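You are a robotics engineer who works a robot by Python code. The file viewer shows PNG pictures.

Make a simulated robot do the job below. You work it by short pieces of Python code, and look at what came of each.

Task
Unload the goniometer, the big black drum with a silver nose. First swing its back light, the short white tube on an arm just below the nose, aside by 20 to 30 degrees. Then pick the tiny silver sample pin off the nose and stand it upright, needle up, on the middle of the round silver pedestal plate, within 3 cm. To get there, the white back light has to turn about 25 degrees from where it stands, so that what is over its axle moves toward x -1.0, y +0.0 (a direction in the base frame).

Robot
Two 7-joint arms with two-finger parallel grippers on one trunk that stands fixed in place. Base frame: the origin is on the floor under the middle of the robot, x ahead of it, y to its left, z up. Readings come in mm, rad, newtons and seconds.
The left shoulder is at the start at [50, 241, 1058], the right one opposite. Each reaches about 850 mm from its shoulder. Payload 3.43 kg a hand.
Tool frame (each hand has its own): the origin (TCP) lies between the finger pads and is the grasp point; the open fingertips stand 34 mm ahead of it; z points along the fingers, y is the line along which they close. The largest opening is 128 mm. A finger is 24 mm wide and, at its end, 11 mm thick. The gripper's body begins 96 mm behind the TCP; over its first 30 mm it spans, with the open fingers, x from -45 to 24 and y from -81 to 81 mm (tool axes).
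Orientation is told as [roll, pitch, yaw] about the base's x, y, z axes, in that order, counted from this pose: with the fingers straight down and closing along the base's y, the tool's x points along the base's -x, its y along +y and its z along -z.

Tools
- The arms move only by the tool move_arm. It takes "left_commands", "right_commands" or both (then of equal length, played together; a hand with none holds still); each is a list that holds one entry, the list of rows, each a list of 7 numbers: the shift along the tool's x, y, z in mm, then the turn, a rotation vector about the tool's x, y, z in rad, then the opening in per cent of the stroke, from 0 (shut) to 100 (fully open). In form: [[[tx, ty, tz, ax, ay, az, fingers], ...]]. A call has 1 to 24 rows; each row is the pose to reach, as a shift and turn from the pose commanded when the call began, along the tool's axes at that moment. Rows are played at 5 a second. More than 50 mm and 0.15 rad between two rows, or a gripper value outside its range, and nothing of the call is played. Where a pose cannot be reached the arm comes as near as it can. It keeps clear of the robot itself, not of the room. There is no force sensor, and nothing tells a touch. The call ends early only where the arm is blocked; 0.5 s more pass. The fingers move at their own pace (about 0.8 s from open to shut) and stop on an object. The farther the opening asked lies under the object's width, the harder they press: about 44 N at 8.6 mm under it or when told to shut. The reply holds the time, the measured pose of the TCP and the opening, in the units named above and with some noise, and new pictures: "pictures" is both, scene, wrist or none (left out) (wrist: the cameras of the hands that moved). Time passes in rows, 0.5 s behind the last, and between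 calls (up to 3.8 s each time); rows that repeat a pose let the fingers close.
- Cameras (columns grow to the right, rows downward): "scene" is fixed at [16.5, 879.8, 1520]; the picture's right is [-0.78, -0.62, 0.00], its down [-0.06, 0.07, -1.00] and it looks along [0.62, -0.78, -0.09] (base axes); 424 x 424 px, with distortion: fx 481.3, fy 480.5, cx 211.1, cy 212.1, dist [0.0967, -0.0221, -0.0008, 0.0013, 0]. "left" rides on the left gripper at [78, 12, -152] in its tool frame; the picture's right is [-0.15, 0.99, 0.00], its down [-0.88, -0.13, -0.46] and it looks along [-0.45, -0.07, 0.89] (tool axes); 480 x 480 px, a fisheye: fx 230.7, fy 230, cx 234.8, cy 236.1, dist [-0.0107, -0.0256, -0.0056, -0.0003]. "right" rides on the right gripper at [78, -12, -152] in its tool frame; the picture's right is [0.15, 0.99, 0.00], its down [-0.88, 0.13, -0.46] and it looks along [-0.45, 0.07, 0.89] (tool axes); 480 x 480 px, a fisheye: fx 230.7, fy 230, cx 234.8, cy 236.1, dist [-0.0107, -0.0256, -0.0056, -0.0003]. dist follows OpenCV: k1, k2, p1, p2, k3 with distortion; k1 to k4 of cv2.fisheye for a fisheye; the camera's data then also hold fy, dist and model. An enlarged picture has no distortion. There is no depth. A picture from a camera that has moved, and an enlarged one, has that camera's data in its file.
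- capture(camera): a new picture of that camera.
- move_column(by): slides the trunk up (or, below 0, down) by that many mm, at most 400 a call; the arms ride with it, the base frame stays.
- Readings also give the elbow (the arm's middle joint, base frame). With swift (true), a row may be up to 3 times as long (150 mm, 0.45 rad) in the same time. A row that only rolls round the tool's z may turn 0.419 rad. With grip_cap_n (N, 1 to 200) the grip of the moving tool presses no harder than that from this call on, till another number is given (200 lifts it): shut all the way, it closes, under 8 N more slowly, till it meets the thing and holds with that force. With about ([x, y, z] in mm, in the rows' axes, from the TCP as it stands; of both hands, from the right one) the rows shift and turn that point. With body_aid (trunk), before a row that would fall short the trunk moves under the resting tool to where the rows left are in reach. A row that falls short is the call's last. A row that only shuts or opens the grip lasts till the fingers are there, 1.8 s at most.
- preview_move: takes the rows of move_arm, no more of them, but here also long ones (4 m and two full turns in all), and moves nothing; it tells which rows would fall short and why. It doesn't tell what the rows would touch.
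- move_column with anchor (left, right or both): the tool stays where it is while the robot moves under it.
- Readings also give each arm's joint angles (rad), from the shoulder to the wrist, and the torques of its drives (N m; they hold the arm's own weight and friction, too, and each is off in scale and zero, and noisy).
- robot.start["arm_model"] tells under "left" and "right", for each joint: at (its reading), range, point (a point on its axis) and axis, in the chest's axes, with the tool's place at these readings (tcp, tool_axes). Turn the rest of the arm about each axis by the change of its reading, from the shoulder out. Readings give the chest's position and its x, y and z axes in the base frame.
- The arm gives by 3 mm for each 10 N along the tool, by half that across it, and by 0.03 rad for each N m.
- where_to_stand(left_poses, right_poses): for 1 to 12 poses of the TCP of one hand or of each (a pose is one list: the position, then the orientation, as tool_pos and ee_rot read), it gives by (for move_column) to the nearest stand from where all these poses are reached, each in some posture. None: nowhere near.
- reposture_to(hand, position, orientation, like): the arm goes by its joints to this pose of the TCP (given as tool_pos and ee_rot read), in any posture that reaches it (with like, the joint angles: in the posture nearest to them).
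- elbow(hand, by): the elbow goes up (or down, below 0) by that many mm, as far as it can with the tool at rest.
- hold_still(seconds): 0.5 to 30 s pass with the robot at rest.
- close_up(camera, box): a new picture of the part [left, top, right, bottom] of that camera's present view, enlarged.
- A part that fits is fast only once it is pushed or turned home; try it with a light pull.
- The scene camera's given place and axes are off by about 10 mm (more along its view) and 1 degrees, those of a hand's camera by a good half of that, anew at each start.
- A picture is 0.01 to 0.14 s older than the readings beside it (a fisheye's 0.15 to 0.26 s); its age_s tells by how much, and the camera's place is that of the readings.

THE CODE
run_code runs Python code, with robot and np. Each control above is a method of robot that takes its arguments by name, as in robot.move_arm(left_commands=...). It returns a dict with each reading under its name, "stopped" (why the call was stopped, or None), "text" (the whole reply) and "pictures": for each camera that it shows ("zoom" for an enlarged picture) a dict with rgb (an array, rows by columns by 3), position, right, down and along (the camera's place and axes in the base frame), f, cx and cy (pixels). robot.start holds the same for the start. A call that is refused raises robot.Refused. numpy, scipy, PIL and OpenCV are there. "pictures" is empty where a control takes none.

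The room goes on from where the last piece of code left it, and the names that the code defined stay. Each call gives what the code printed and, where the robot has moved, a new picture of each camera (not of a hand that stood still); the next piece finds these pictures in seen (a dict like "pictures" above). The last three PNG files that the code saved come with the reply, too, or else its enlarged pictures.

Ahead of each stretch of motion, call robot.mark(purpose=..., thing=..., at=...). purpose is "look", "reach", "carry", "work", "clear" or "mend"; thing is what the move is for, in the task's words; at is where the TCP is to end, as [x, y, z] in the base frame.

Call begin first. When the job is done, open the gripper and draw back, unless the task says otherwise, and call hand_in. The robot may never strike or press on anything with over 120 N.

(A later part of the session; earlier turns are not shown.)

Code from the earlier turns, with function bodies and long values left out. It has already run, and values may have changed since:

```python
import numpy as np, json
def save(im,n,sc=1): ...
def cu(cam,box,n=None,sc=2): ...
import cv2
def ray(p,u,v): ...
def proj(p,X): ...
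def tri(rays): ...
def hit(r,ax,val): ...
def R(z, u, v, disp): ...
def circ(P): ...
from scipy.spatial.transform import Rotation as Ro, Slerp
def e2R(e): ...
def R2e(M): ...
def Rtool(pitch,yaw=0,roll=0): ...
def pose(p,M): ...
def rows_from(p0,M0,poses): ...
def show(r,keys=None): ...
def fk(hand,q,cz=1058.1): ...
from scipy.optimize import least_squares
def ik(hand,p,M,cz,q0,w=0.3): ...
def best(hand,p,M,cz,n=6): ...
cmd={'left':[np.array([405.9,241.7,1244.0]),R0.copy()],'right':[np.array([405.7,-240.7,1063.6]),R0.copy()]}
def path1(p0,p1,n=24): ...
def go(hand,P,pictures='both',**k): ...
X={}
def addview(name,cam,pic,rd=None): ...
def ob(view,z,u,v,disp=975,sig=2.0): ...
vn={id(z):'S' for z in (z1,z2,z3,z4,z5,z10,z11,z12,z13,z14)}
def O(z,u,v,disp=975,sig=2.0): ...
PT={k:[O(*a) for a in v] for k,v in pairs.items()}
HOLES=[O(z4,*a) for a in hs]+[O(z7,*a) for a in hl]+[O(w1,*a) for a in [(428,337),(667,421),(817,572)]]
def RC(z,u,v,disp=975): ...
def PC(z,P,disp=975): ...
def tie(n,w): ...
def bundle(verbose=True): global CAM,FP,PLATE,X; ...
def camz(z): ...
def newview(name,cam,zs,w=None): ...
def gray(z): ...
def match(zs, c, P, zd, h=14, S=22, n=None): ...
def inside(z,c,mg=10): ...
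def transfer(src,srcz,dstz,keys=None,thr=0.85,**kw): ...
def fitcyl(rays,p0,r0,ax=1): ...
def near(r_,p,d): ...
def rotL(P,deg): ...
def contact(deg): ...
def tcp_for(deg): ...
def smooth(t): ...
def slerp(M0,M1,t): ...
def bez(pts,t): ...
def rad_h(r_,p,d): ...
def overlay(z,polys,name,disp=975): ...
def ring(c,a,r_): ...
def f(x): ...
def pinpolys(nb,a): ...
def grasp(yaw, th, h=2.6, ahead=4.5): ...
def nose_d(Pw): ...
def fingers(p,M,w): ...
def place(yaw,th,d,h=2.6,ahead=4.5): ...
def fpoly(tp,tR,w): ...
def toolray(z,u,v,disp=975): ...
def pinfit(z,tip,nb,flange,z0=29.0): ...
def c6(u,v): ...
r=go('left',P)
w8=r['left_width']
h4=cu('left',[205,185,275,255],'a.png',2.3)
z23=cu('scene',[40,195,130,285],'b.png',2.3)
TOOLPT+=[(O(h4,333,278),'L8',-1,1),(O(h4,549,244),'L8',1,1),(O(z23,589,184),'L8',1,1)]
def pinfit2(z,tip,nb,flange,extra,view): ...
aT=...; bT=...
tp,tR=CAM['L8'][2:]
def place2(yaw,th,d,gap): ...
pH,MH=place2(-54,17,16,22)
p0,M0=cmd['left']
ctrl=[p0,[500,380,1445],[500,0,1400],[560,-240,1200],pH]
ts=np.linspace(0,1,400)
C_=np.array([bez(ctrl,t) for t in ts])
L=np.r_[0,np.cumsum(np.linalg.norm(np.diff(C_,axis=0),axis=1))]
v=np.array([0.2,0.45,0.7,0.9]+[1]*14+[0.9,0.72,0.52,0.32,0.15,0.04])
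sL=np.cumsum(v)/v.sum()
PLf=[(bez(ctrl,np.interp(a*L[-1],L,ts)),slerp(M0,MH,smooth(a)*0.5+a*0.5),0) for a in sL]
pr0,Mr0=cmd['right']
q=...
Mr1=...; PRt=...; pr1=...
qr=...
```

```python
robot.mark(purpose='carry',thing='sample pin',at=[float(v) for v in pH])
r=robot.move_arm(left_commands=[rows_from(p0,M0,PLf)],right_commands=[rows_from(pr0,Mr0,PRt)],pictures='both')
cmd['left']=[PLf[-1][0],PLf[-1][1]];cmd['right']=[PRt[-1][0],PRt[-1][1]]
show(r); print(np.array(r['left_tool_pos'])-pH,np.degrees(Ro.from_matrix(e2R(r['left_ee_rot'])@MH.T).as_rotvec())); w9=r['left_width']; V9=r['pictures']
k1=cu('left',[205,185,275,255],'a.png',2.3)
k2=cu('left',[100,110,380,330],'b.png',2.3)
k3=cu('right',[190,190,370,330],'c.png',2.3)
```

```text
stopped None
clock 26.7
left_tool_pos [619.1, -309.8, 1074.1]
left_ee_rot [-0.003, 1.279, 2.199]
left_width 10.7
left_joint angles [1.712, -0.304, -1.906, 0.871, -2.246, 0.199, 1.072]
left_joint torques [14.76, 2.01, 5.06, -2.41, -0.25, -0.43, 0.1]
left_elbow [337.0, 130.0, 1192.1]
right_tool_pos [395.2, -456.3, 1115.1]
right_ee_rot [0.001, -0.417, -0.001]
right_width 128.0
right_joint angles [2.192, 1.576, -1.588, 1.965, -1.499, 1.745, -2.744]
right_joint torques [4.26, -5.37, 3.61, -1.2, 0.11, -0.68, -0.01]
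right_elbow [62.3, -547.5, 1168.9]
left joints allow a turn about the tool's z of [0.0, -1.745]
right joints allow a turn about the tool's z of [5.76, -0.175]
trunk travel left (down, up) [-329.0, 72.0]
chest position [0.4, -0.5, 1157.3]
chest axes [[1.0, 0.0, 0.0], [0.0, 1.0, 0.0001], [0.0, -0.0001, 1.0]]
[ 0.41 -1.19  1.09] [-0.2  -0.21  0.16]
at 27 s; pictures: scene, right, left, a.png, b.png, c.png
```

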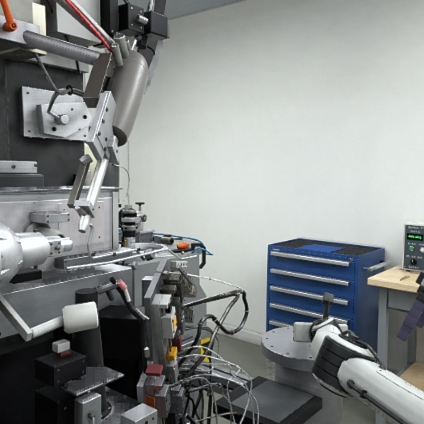

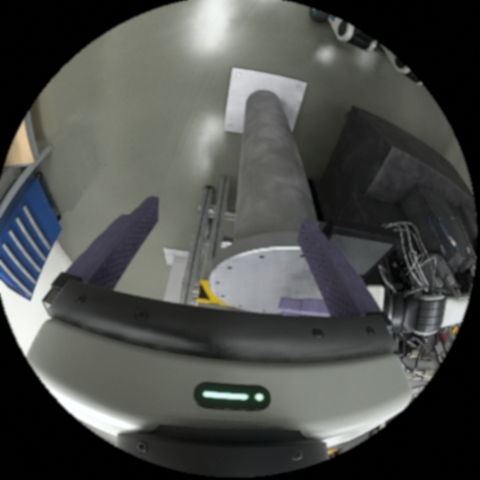

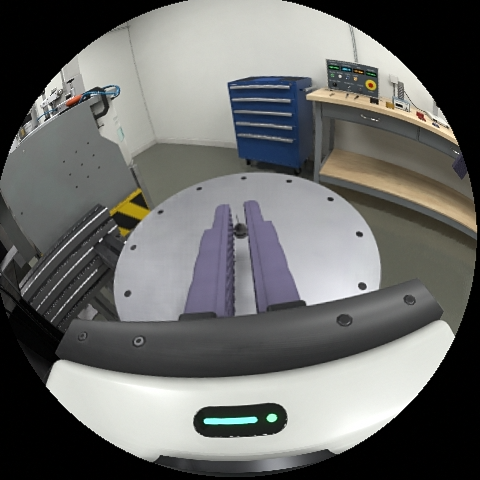

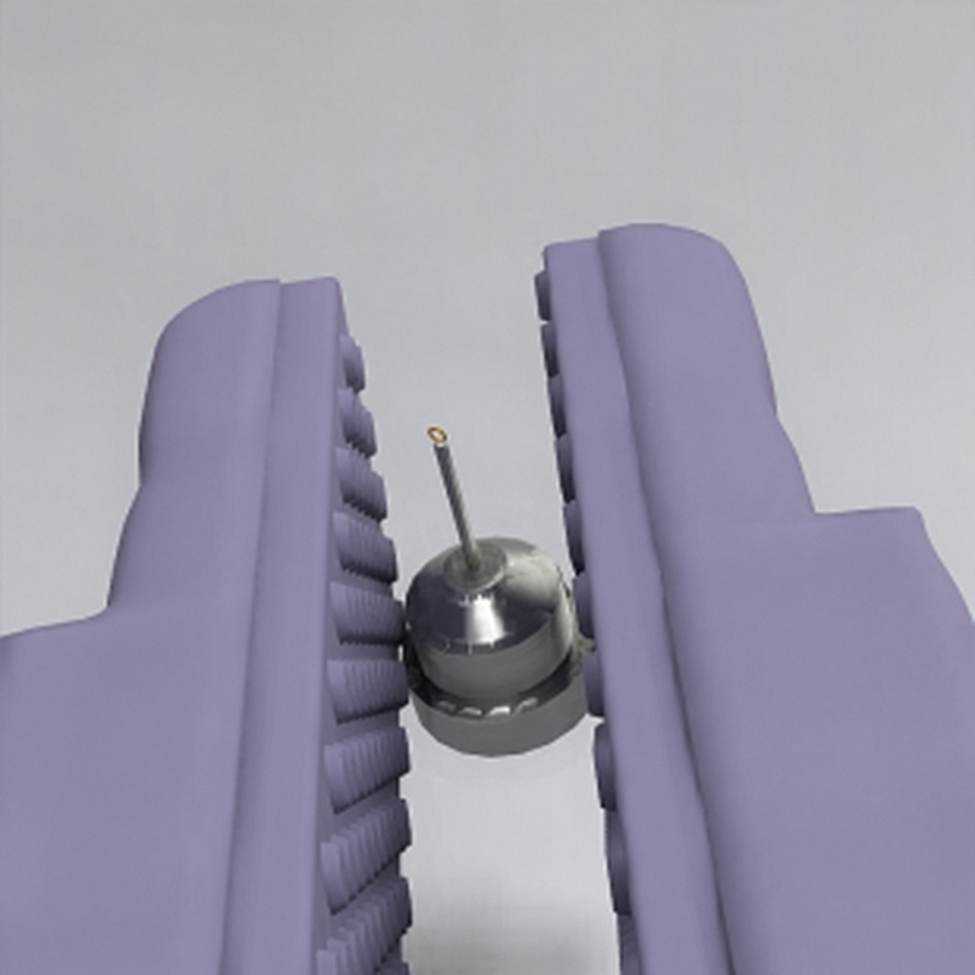

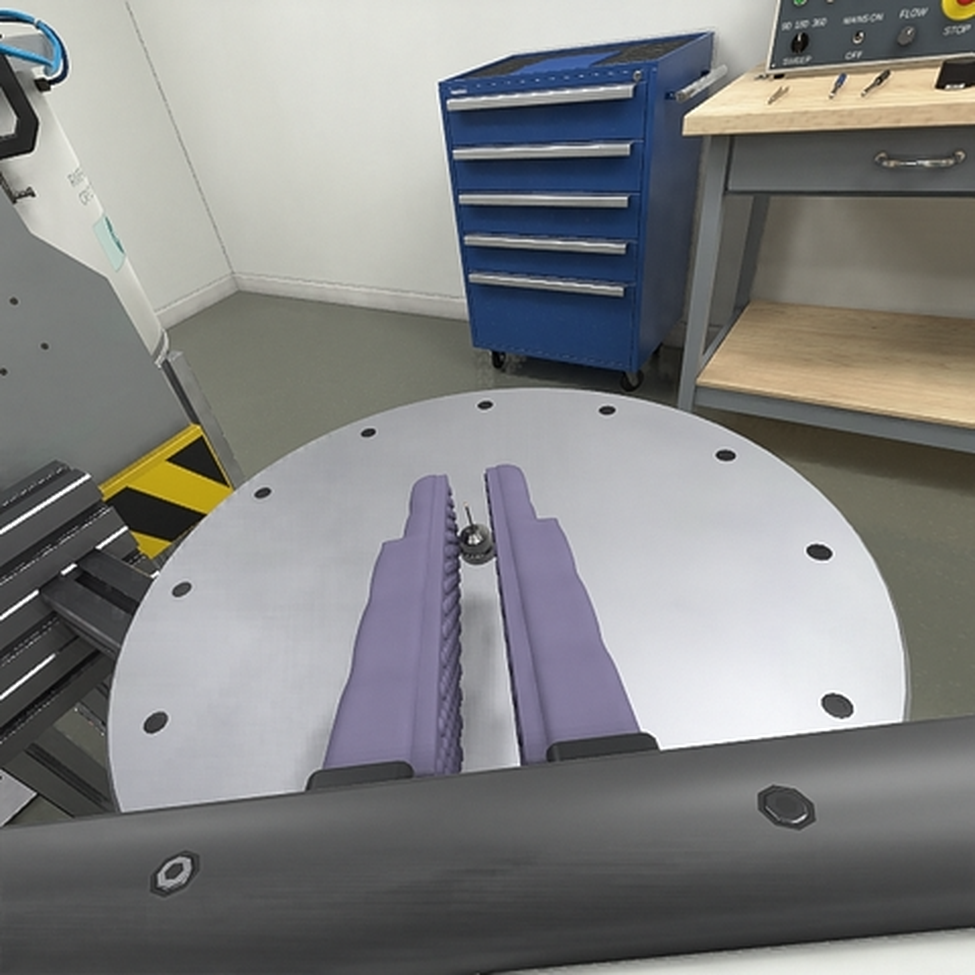

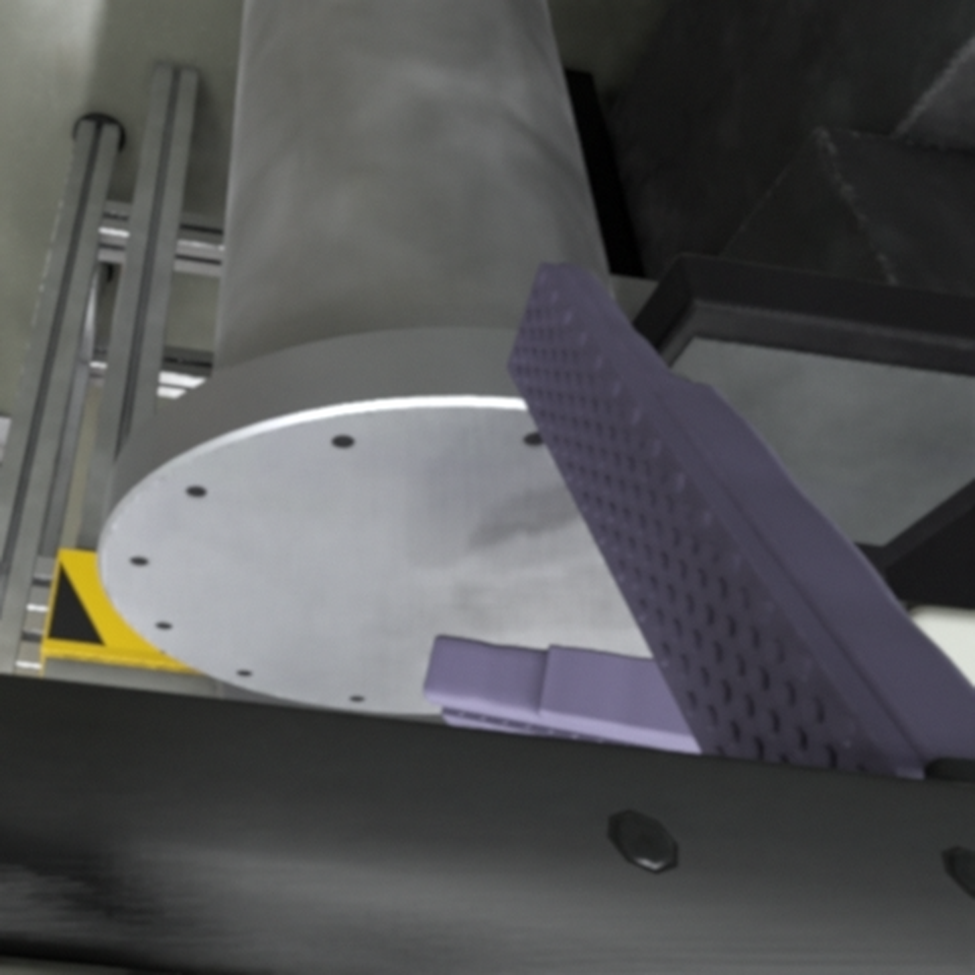

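```python
newview('L9','left',[k1,k2],w9); newview('R9','right',[k3])
def blob(z,u,v,rad=9):
    k=z['rgb'].shape[1]/975; G=gray(z); x,y=int(round(u*k)),int(round(v*k)); Wn=G[y-rad:y+rad+1,x-rad:x+rad+1]
    bg=np.median(Wn); m=np.clip(bg-Wn-15,0,None); n,lab=cv2.connectedComponents((m>0).astype(np.uint8)); m=m*(lab==lab[rad,rad]); yy,xx=np.mgrid[-rad:rad+1,-rad:rad+1]
    return x+(m*xx).sum()/m.sum(),y+(m*yy).sum()/m.sum()
for a in [(156,721),(182,589),(262,493),(368,432),(485,405),(607,410),(725,455),(819,551),(837,705)]:
    b=blob(k2,*a,rad=11); HOLES.append(O(k2,*b,480,0.3))
for a in [(343,441),(196,491),(139,561),(164,626),(244,673),(357,698)]:
    b=blob(k3,*a); HOLES.append(O(k3,*b,480,0.5))
TOOLPT+=[(O(k1,333,278),'L9',-1,1),(O(k1,549,244),'L9',1,1),(O(k3,441,711,sig=4),'L9',1,1)]
bundle()
tp,tR=CAM['L9'][2:]; Bw=tp+tR@bT; print('tool',tp,'pin base',Bw,'to plate',Bw-PLATE[:3],'axis',tR@aT*100)
overlay(k3,fpoly(tp,tR,w9)+pinpolys(tp+tR@(bT+10.8*aT),tR@aT),'a.png')
```

```text
L9 [ 618.15 -309.82 1073.78] [ -0.36  73.24 125.93]
cost 51.809979102510404 702
scene [-0.15  0.45 -7.96] [-0.08 -0.59 -0.78] sd [1.48 1.31 1.9 ] [0.08 0.09 0.09]
left [-4.8   0.69 10.85] [-0.31  0.31  0.52] sd [0.33 0.52 0.68] [0.1  0.1  0.09]
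right [ 0.92 -1.98 -0.33] [-0.4   0.1  -0.38] sd [1.89 1.58 1.91] [0.21 0.24 0.23]
 view L0 [ 0.26  0.55 -0.5 ] [ 0.03 -0.04  0.02]
 view R0 [-0.  0.  0.] [0. 0. 0.]
 view R1 [ 0.28 -0.28  0.23] [-0.05 -0.07 -0.01]
 view L2 [ 0.95 -0.31 -0.06] [-0.07 -0.06 -0.02]
 view L3 [ 0.22  0.22 -1.13] [ 0.12 -0.04  0.01]
 view L4 [ 0.25 -0.19  0.78] [-0.05  0.05  0.06]
 view L5 [ 0.15 -0.51  0.74] [-0.02  0.03 -0.01]
 view L6 [-1.42  0.8  -0.84] [-0.    0.01  0.01]
 view L7 [ 0. -0. -0.] [-0. -0.  0.]
 view L8 [-0.4  -0.03  0.76] [ 0.04  0.03 -0.05]
 view L9 [-0.18 -0.59  0.35] [-0.09  0.09 -0.03]
 view R9 [-0.26  0.32 -0.42] [0.02 0.01 0.08]
plate [ 642.38 -339.11 1028.89  118.25   -0.  ] [1.02 1.17 1.04 0.34 0.  ] finger [11.75  1.03 33.76]
tip [ 646.22  465.3  1432.11] sd [0.82 0.47 0.57] [0.5, 0.2, 0.5, 0.4, 0.1, 0.1]
nbase [ 648.67  465.85 1421.23] sd [0.83 0.47 0.56] [0.8, 0.4, 1.4, 0.6, 0.3, 0.4]
UL [ 642.21  483.82 1404.74] sd [0.87 0.49 0.57] [0.5, 0.7, 0.5, 0.4]
UR [ 642.51  470.7  1404.85] sd [0.83 0.47 0.56] [0.3, 0.2, 0.2, 0.2, 0.1, 0.2]
LL [ 642.37  483.7  1390.82] sd [0.89 0.49 0.58] [0.6, 0.4, 0.4, 0.2]
LR [ 642.48  470.75 1390.92] sd [0.85 0.47 0.57] [0.3, 0.4, 0.3, 0.0, 0.1]
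knob [ 636.26  475.54 1397.87] sd [0.86 0.48 0.56] [0.6, 0.2, 0.2, 0.2]
topscrew [ 660.1   498.16 1427.4 ] sd [0.91 0.53 0.59] [0.5, 0.2, 0.6, 1.1, 1.6]
barTL [ 601.49  541.64 1343.05] sd [0.89 0.61 0.68] [0.9, 0.2, 0.4]
barTR [ 601.61  534.3  1343.47] sd [0.91 0.61 0.7 ] [1.6, 0.6, 0.9]
barBR [ 600.91  534.13 1330.38] sd [0.88 0.59 0.7 ] [0.7, 0.3, 0.2]
barBL [ 600.47  541.44 1330.09] sd [0.9  0.62 0.71] [1.4, 0.3, 0.5]
rod [ 699.98  419.48 1350.11] sd [1.18 0.52 0.65] [0.3, 1.0, 0.3, 1.0]
cryo [ 666.09  412.99 1415.12] sd [2.46 1.22 1.08] [0.1, 0.1]
stub [ 646.76  435.3  1455.34] sd [1.25 0.54 0.64] [0.0, 0.0]
tubeface [ 590.59  438.16 1350.34] sd [2.76 0.94 1.7 ] [0.3, 0.1]
sc1 [ 730.03  433.79 1436.56] sd [1.26 0.52 0.61] [0.2, 0.4, 0.3]
sc2 [ 729.59  433.82 1427.65] sd [1.08 0.49 0.6 ] [0.1, 0.6, 0.6, 0.1, 0.1, 0.2]
blkTR [ 645.43  466.19 1408.95] sd [1.02 0.5  0.58] [0.7, 1.7, 1.3, 0.5, 4.8]
tool [0.9, 0.8, 0.7, 0.1, 0.5, 0.3, 0.7, 0.5, 0.9, 0.7, 1.7, 1.0, 0.3, 0.1, 0.7, 0.5, 1.1, 0.7, 0.5, 1.1, 3.2]
holes [0.1, 0.1, 0.3, 0.4, 0.2, 0.2, 0.2, 0.1, 0.3, 0.1, 0.3, 0.2, 0.3, 0.3, 0.3, 0.1, 0.2, 0.2, 0.2, 0.4, 0.2, 0.2, 0.0, 0.5, 0.2, 0.3, 0.4, 0.6, 0.1, 0.2, 0.2, 0.1, 0.3, 0.1, 0.3, 0.4, 0.1, 0.3, 0.2, 0.2, 0.2, 0.2, 0.2, 0.2, 0.3, 0.2, 0.1, 0.3, 0.2, 0.3]
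tool [ 617.97 -310.4  1074.13] pin base [ 631.79 -329.53 1052.27] to plate [-10.6    9.58  23.38] axis [ 0.16 10.92 99.4 ]
at 27 s; pictures: a.png
```

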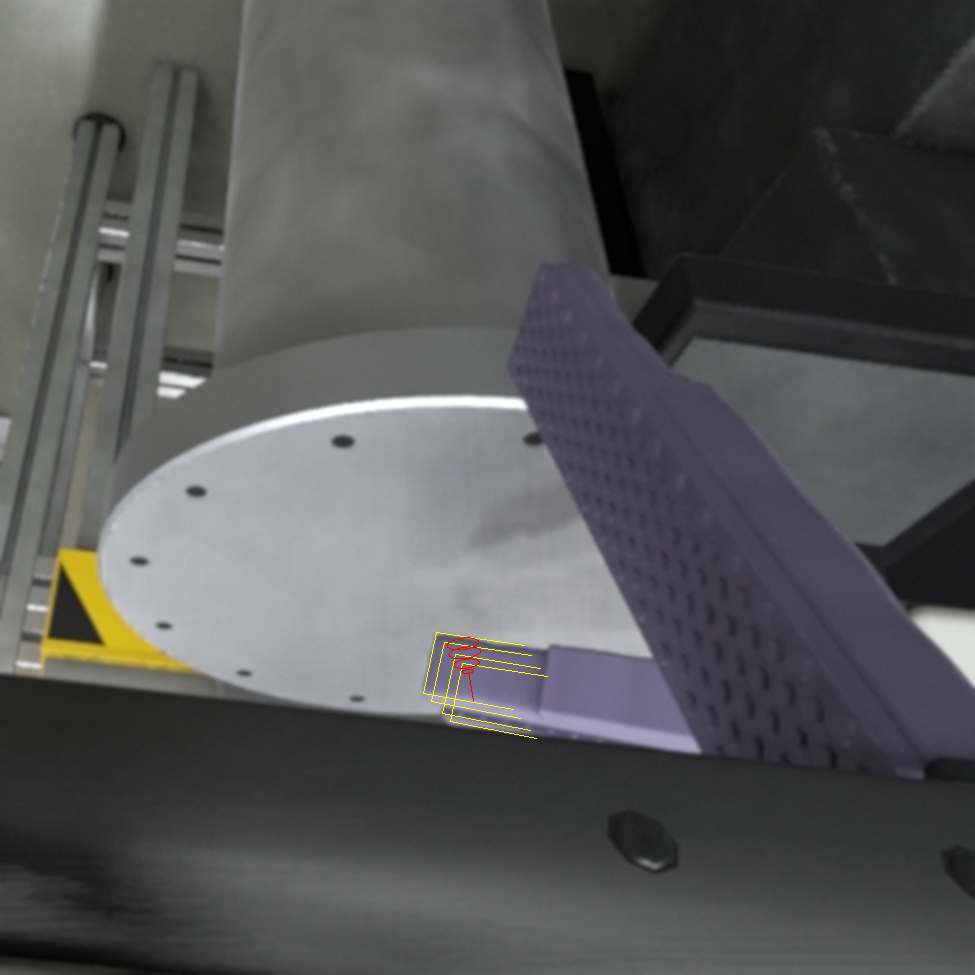

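```python
TOOLPT.pop(); bundle(False)
tp,tR=CAM['L9'][2:]; Bw=tp+tR@bT; gap=Bw[2]-PLATE[2]-0.65; print('gap',gap,Bw-PLATE[:3])
p0,M0=cmd['left']; pD=p0+[2.8,-1.0,-(gap-0.3)]
P=[(p0+(pD-p0)*np.array([min(1,t*1.3),min(1,t*1.3),t]),M0,0) for t in (0.1,0.3,0.53,0.72,0.86,0.95,0.99,1.0)]
t=robot.preview_move(left_commands=[rows_from(p0,M0,P)])['text']; print(t)
if t.startswith('every'):
    robot.mark(purpose='carry',thing='sample pin',at=[float(v) for v in pD])
    r=go('left',P); w10=r['left_width']
    m1=cu('left',[205,185,275,255],'a.png',2.3)
    m2=cu('left',[100,110,380,330],'b.png',2.3)
    m3=cu('right',[250,260,320,330],'c.png',2.3)
```

```text
gap 22.160572712677414 [-10.25   9.09  22.81]
every row is in reach
stopped None | pos [621.9, -309.8, 1051.3] err [ 0.41 -0.19  0.15] rot err [-0.13 -0.3   0.31] w 10.7
 q [1.616, -0.309, -1.834, 0.824, -2.285, 0.206, 0.974] tq [13.29, -0.1, 4.4, -0.94, -0.11, -0.49, 0.11] elbow [339.7, 128.1, 1168.7] chest [-1.6, 1.1, 1160.3]
at 28 s; pictures: scene, left, a.png, b.png, c.png
```

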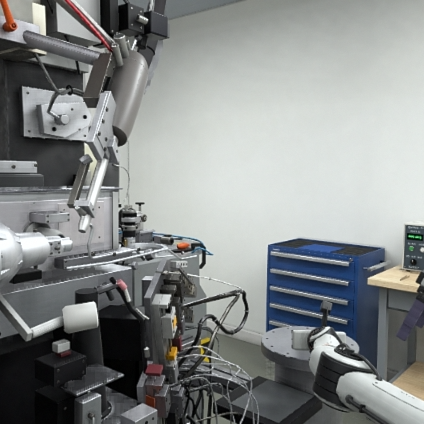

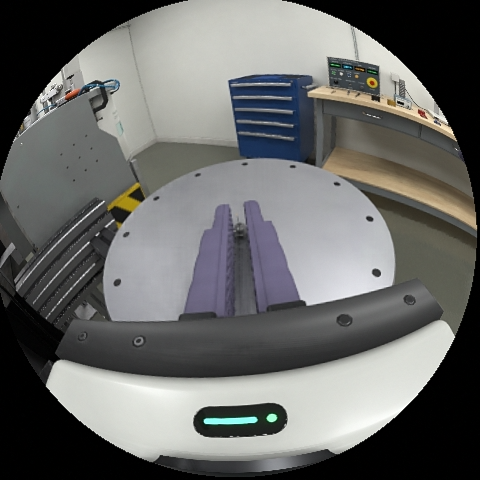

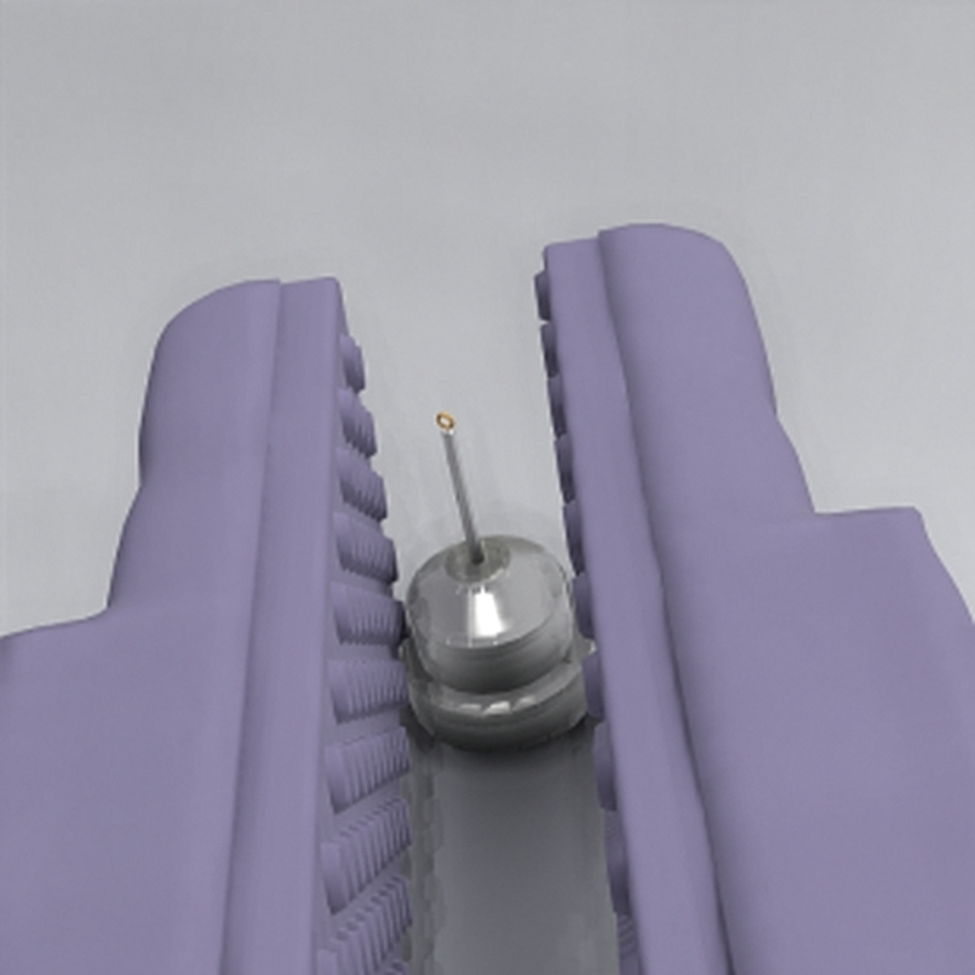

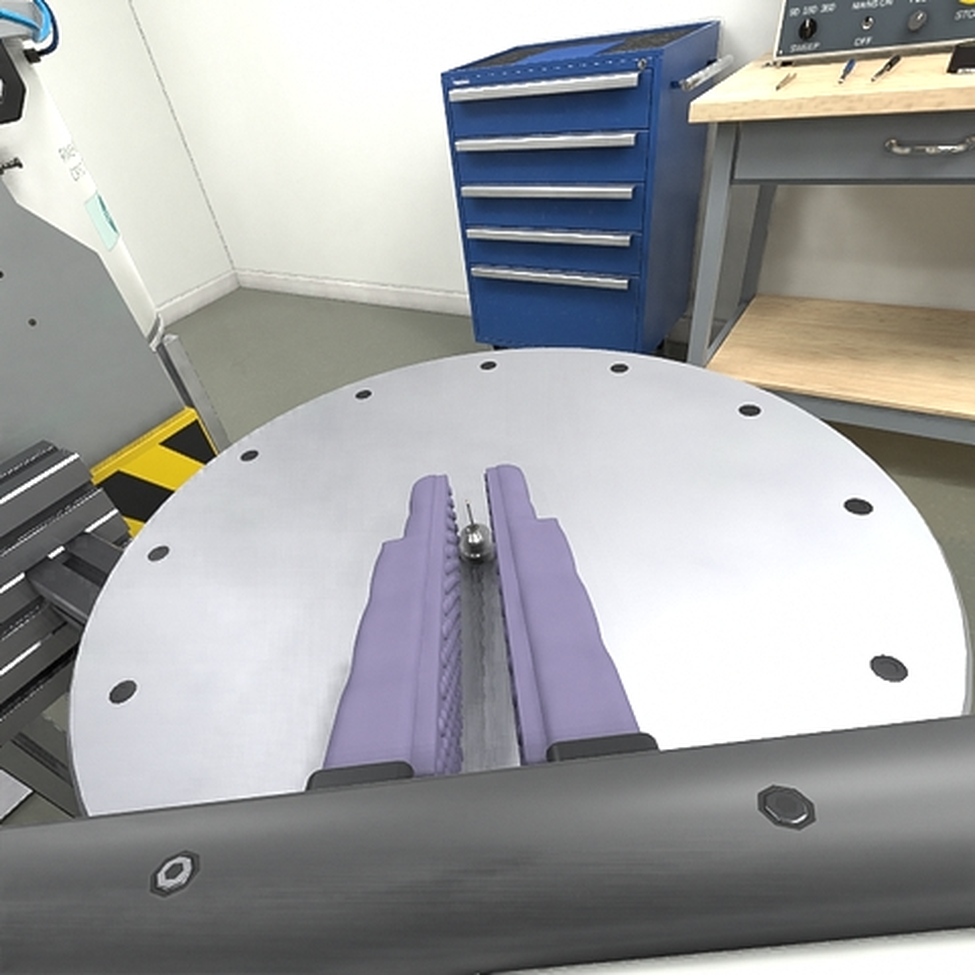

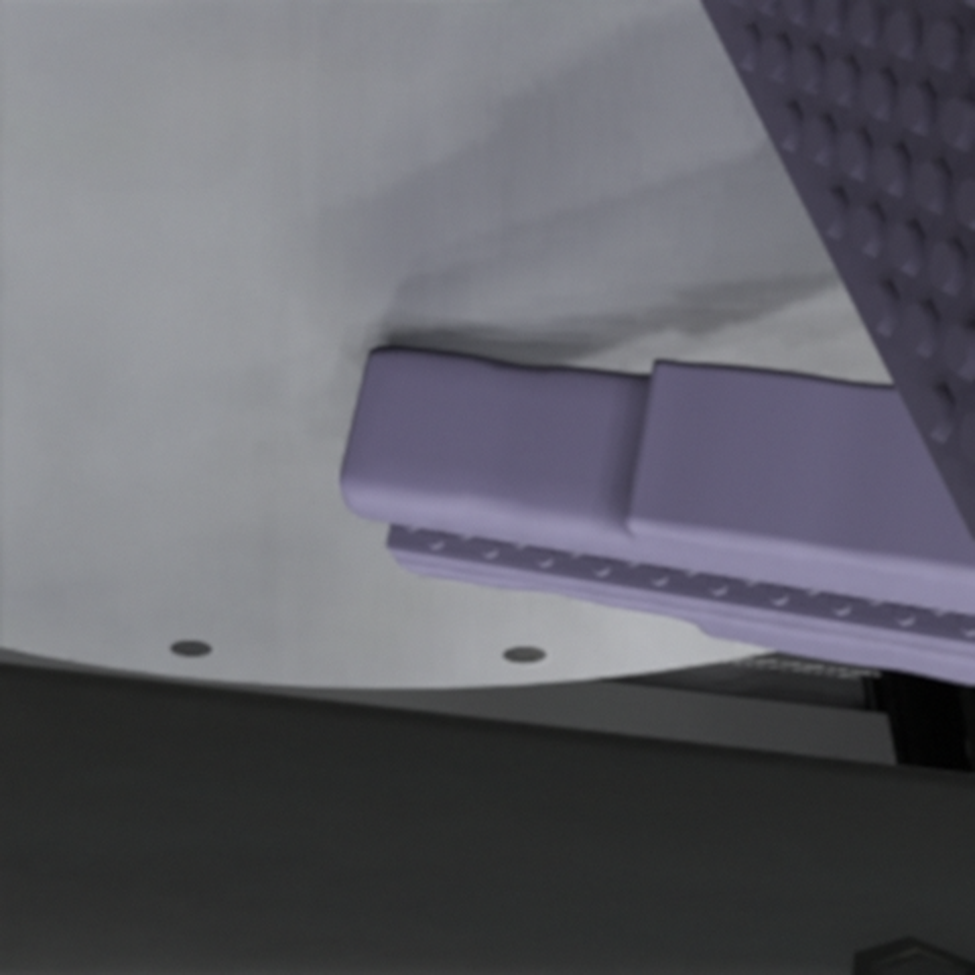

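```python
p0,M0=cmd['left']; zt=M0[:,2]
pE=p0-zt*115+[0,0,60]
P=[(p0,M0,28),(p0,M0,28)]+[(bez([p0,p0-zt*30+[0,0,10],pE-[0,0,25],pE],t),M0,g) for t,g in [(0.05,28),(0.16,40),(0.32,60),(0.5,80),(0.68,100),(0.83,100),(0.94,100),(0.99,100),(1.0,100)]]
t=robot.preview_move(left_commands=[rows_from(p0,M0,P)])['text']; print(t)
if t.startswith('every'):
    robot.mark(purpose='clear',thing='sample pin',at=[float(v) for v in pE])
    r=go('left',P); w11=r['left_width']
    e1_=cu('left',[140,140,340,320],'a.png',2.3)
    e2_=cu('right',[255,260,315,320],'b.png',2.3)
    e3_=cu('scene',[0,200,150,350],'c.png',2.3); vn[id(e3_)]='S'
```

```text
every row is in reach
stopped None | pos [556.4, -220.9, 1143.4] err [-0.44 -0.26 -1.37] rot err [-0.05 -0.32 -0.16] w 127.8
 q [1.772, 0.108, -1.627, 1.518, -2.375, 0.525, 1.075] tq [14.25, 1.45, 6.77, -1.6, -0.4, -0.61, 0.02] elbow [354.1, 251.5, 1214.6] chest [0.6, 0.8, 1154.5]
at 31 s; pictures: scene, left, a.png, b.png, c.png
```

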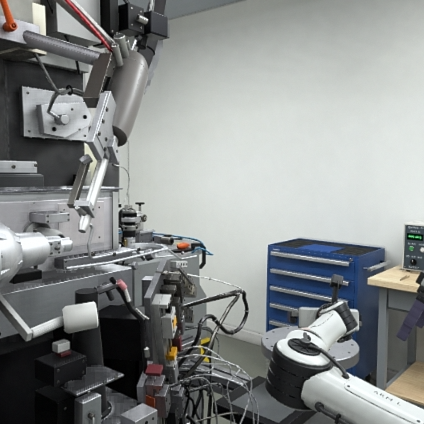

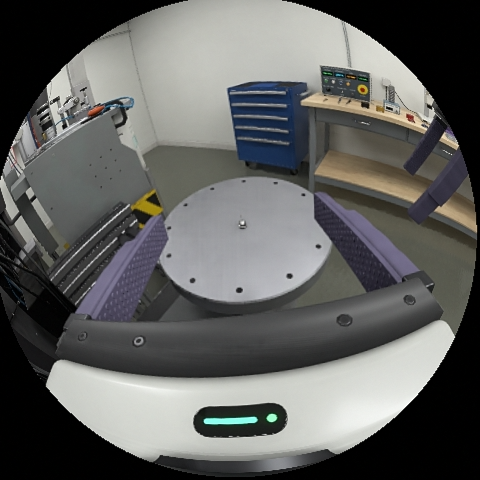

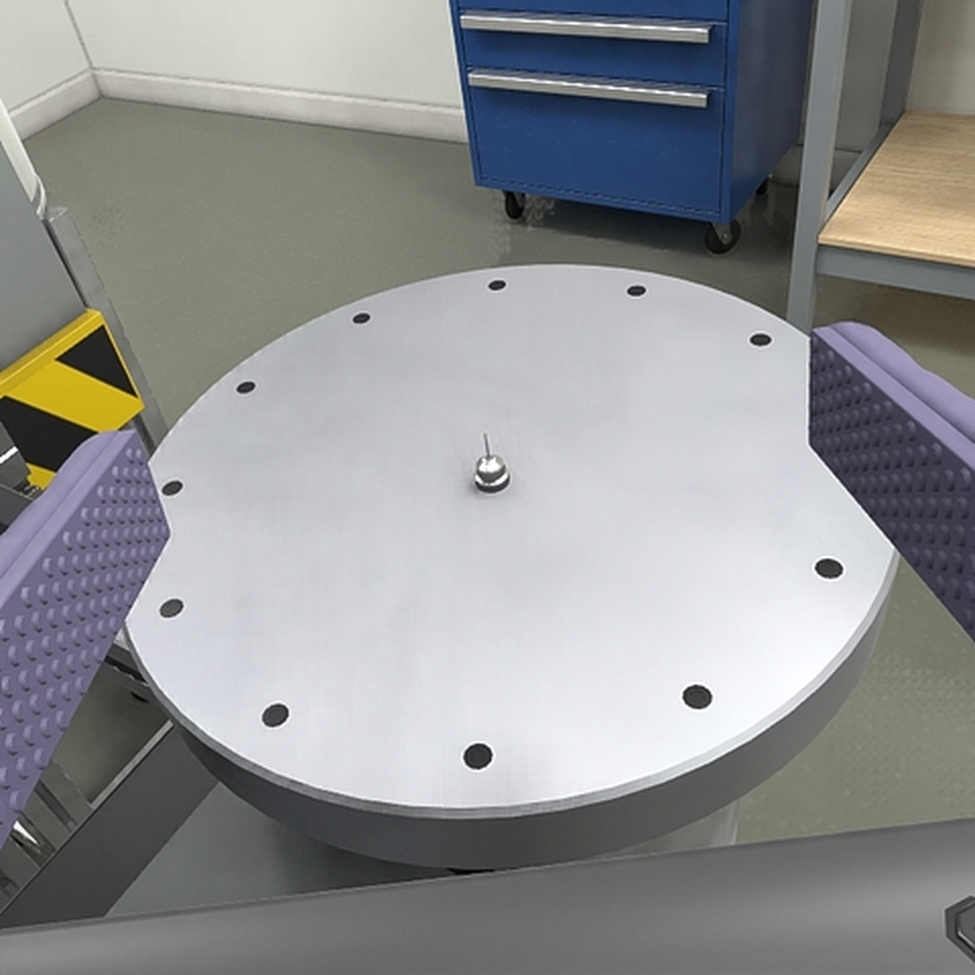

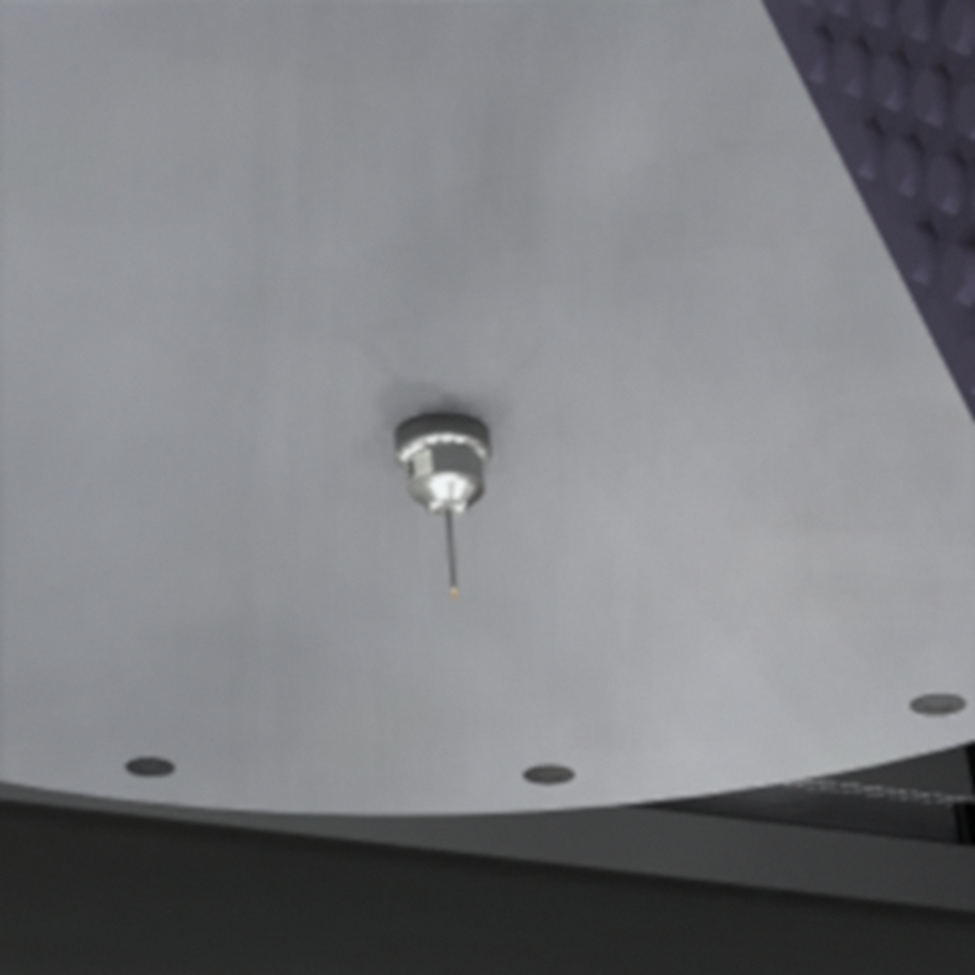

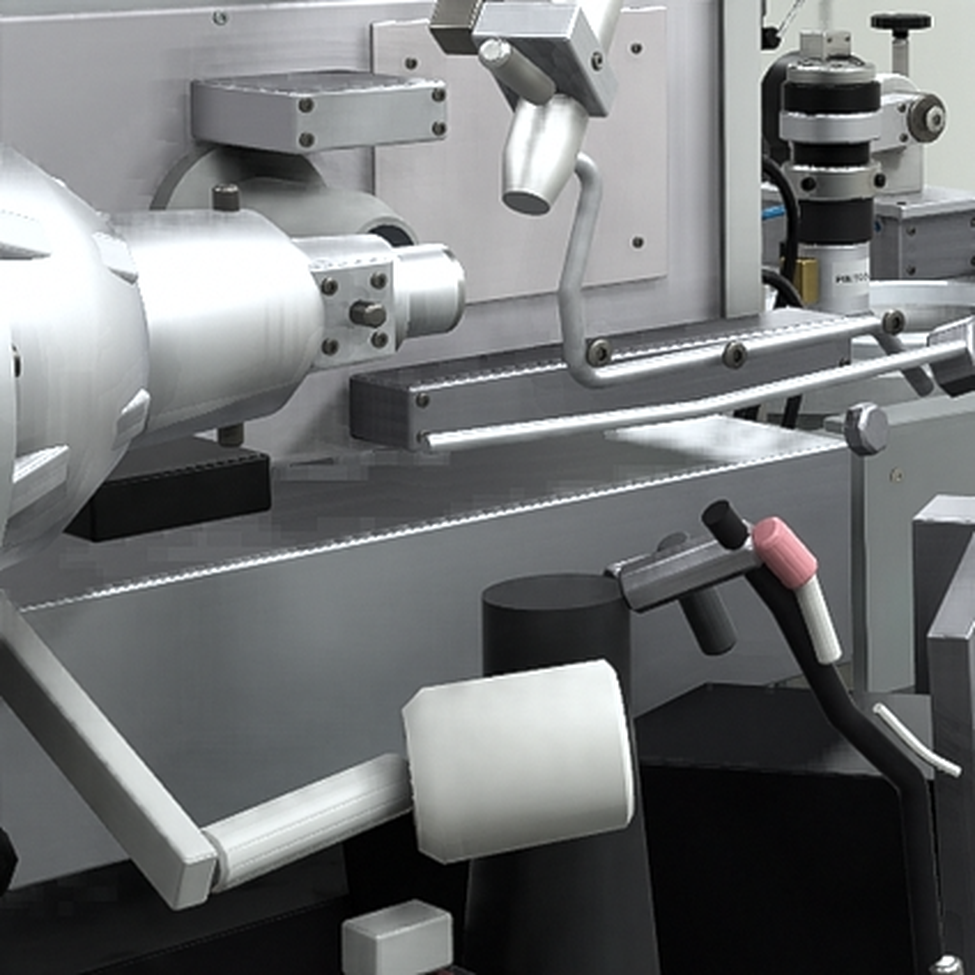

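```python
newview('L11','left',[e1_],w11); newview('R11','right',[e2_])
Hh=np.array([hit(RC(e1_,*a),2,PLATE[2]) for a in [(172,487),(246,387),(361,318),(497,285),(636,290),(761,339),(828,568),(697,696),(478,756),(275,714),(171,607)]])
c,rad,sd=circ(Hh); b=hit(RC(e1_,492,479),2,PLATE[2]); print('circle',c,rad,sd,'pin',b,'offset',np.linalg.norm(b[:2]-c))
tipW=tri([RC(e1_,485,435),RC(e2_,454,594)]);baseW=tri([RC(e1_,492,479),RC(e2_,443,430)]); d_=tipW[0]-baseW[0]; print(tipW,baseW,'tilt',np.degrees(np.arccos(d_[2]/np.linalg.norm(d_))))
H=np.array([719.5,537,1336.6])
for k,a in [('barTL',(184,862)),('barTR',(215,854)),('barBL',(175,910))]:
    Q=hit(RC(e3_,*a),1,X[k][1]); v0=X[k]-H;v1=Q-H; print(k,Q,np.degrees(np.arctan2(-v1[2],-v1[0])-np.arctan2(-v0[2],-v0[0])))
```

```text
L11 [ 556.05 -222.5  1144.2 ] [ -0.97  73.23 124.92]
circle [ 642.81 -339.55] 118.69718279438806 0.21213874023169235 pin [ 637.6  -332.65 1029.41] offset 8.64310076416015
(array([ 636.72, -331.62, 1050.87]), [0.3, 0.3]) (array([ 636.84, -331.82, 1029.67]), [0.6, 0.6]) tilt 0.6279176015452308
barTL [ 609.43  541.71 1292.63] 24.92117263622819
barTR [ 609.79  534.36 1292.37] 25.30404916157426
barBL [ 613.78  541.5  1281.12] 24.5736000823064
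at 31 s; pictures: none, as the robot has not moved
```

Request:
hand_in()

```text
Handed in.
```

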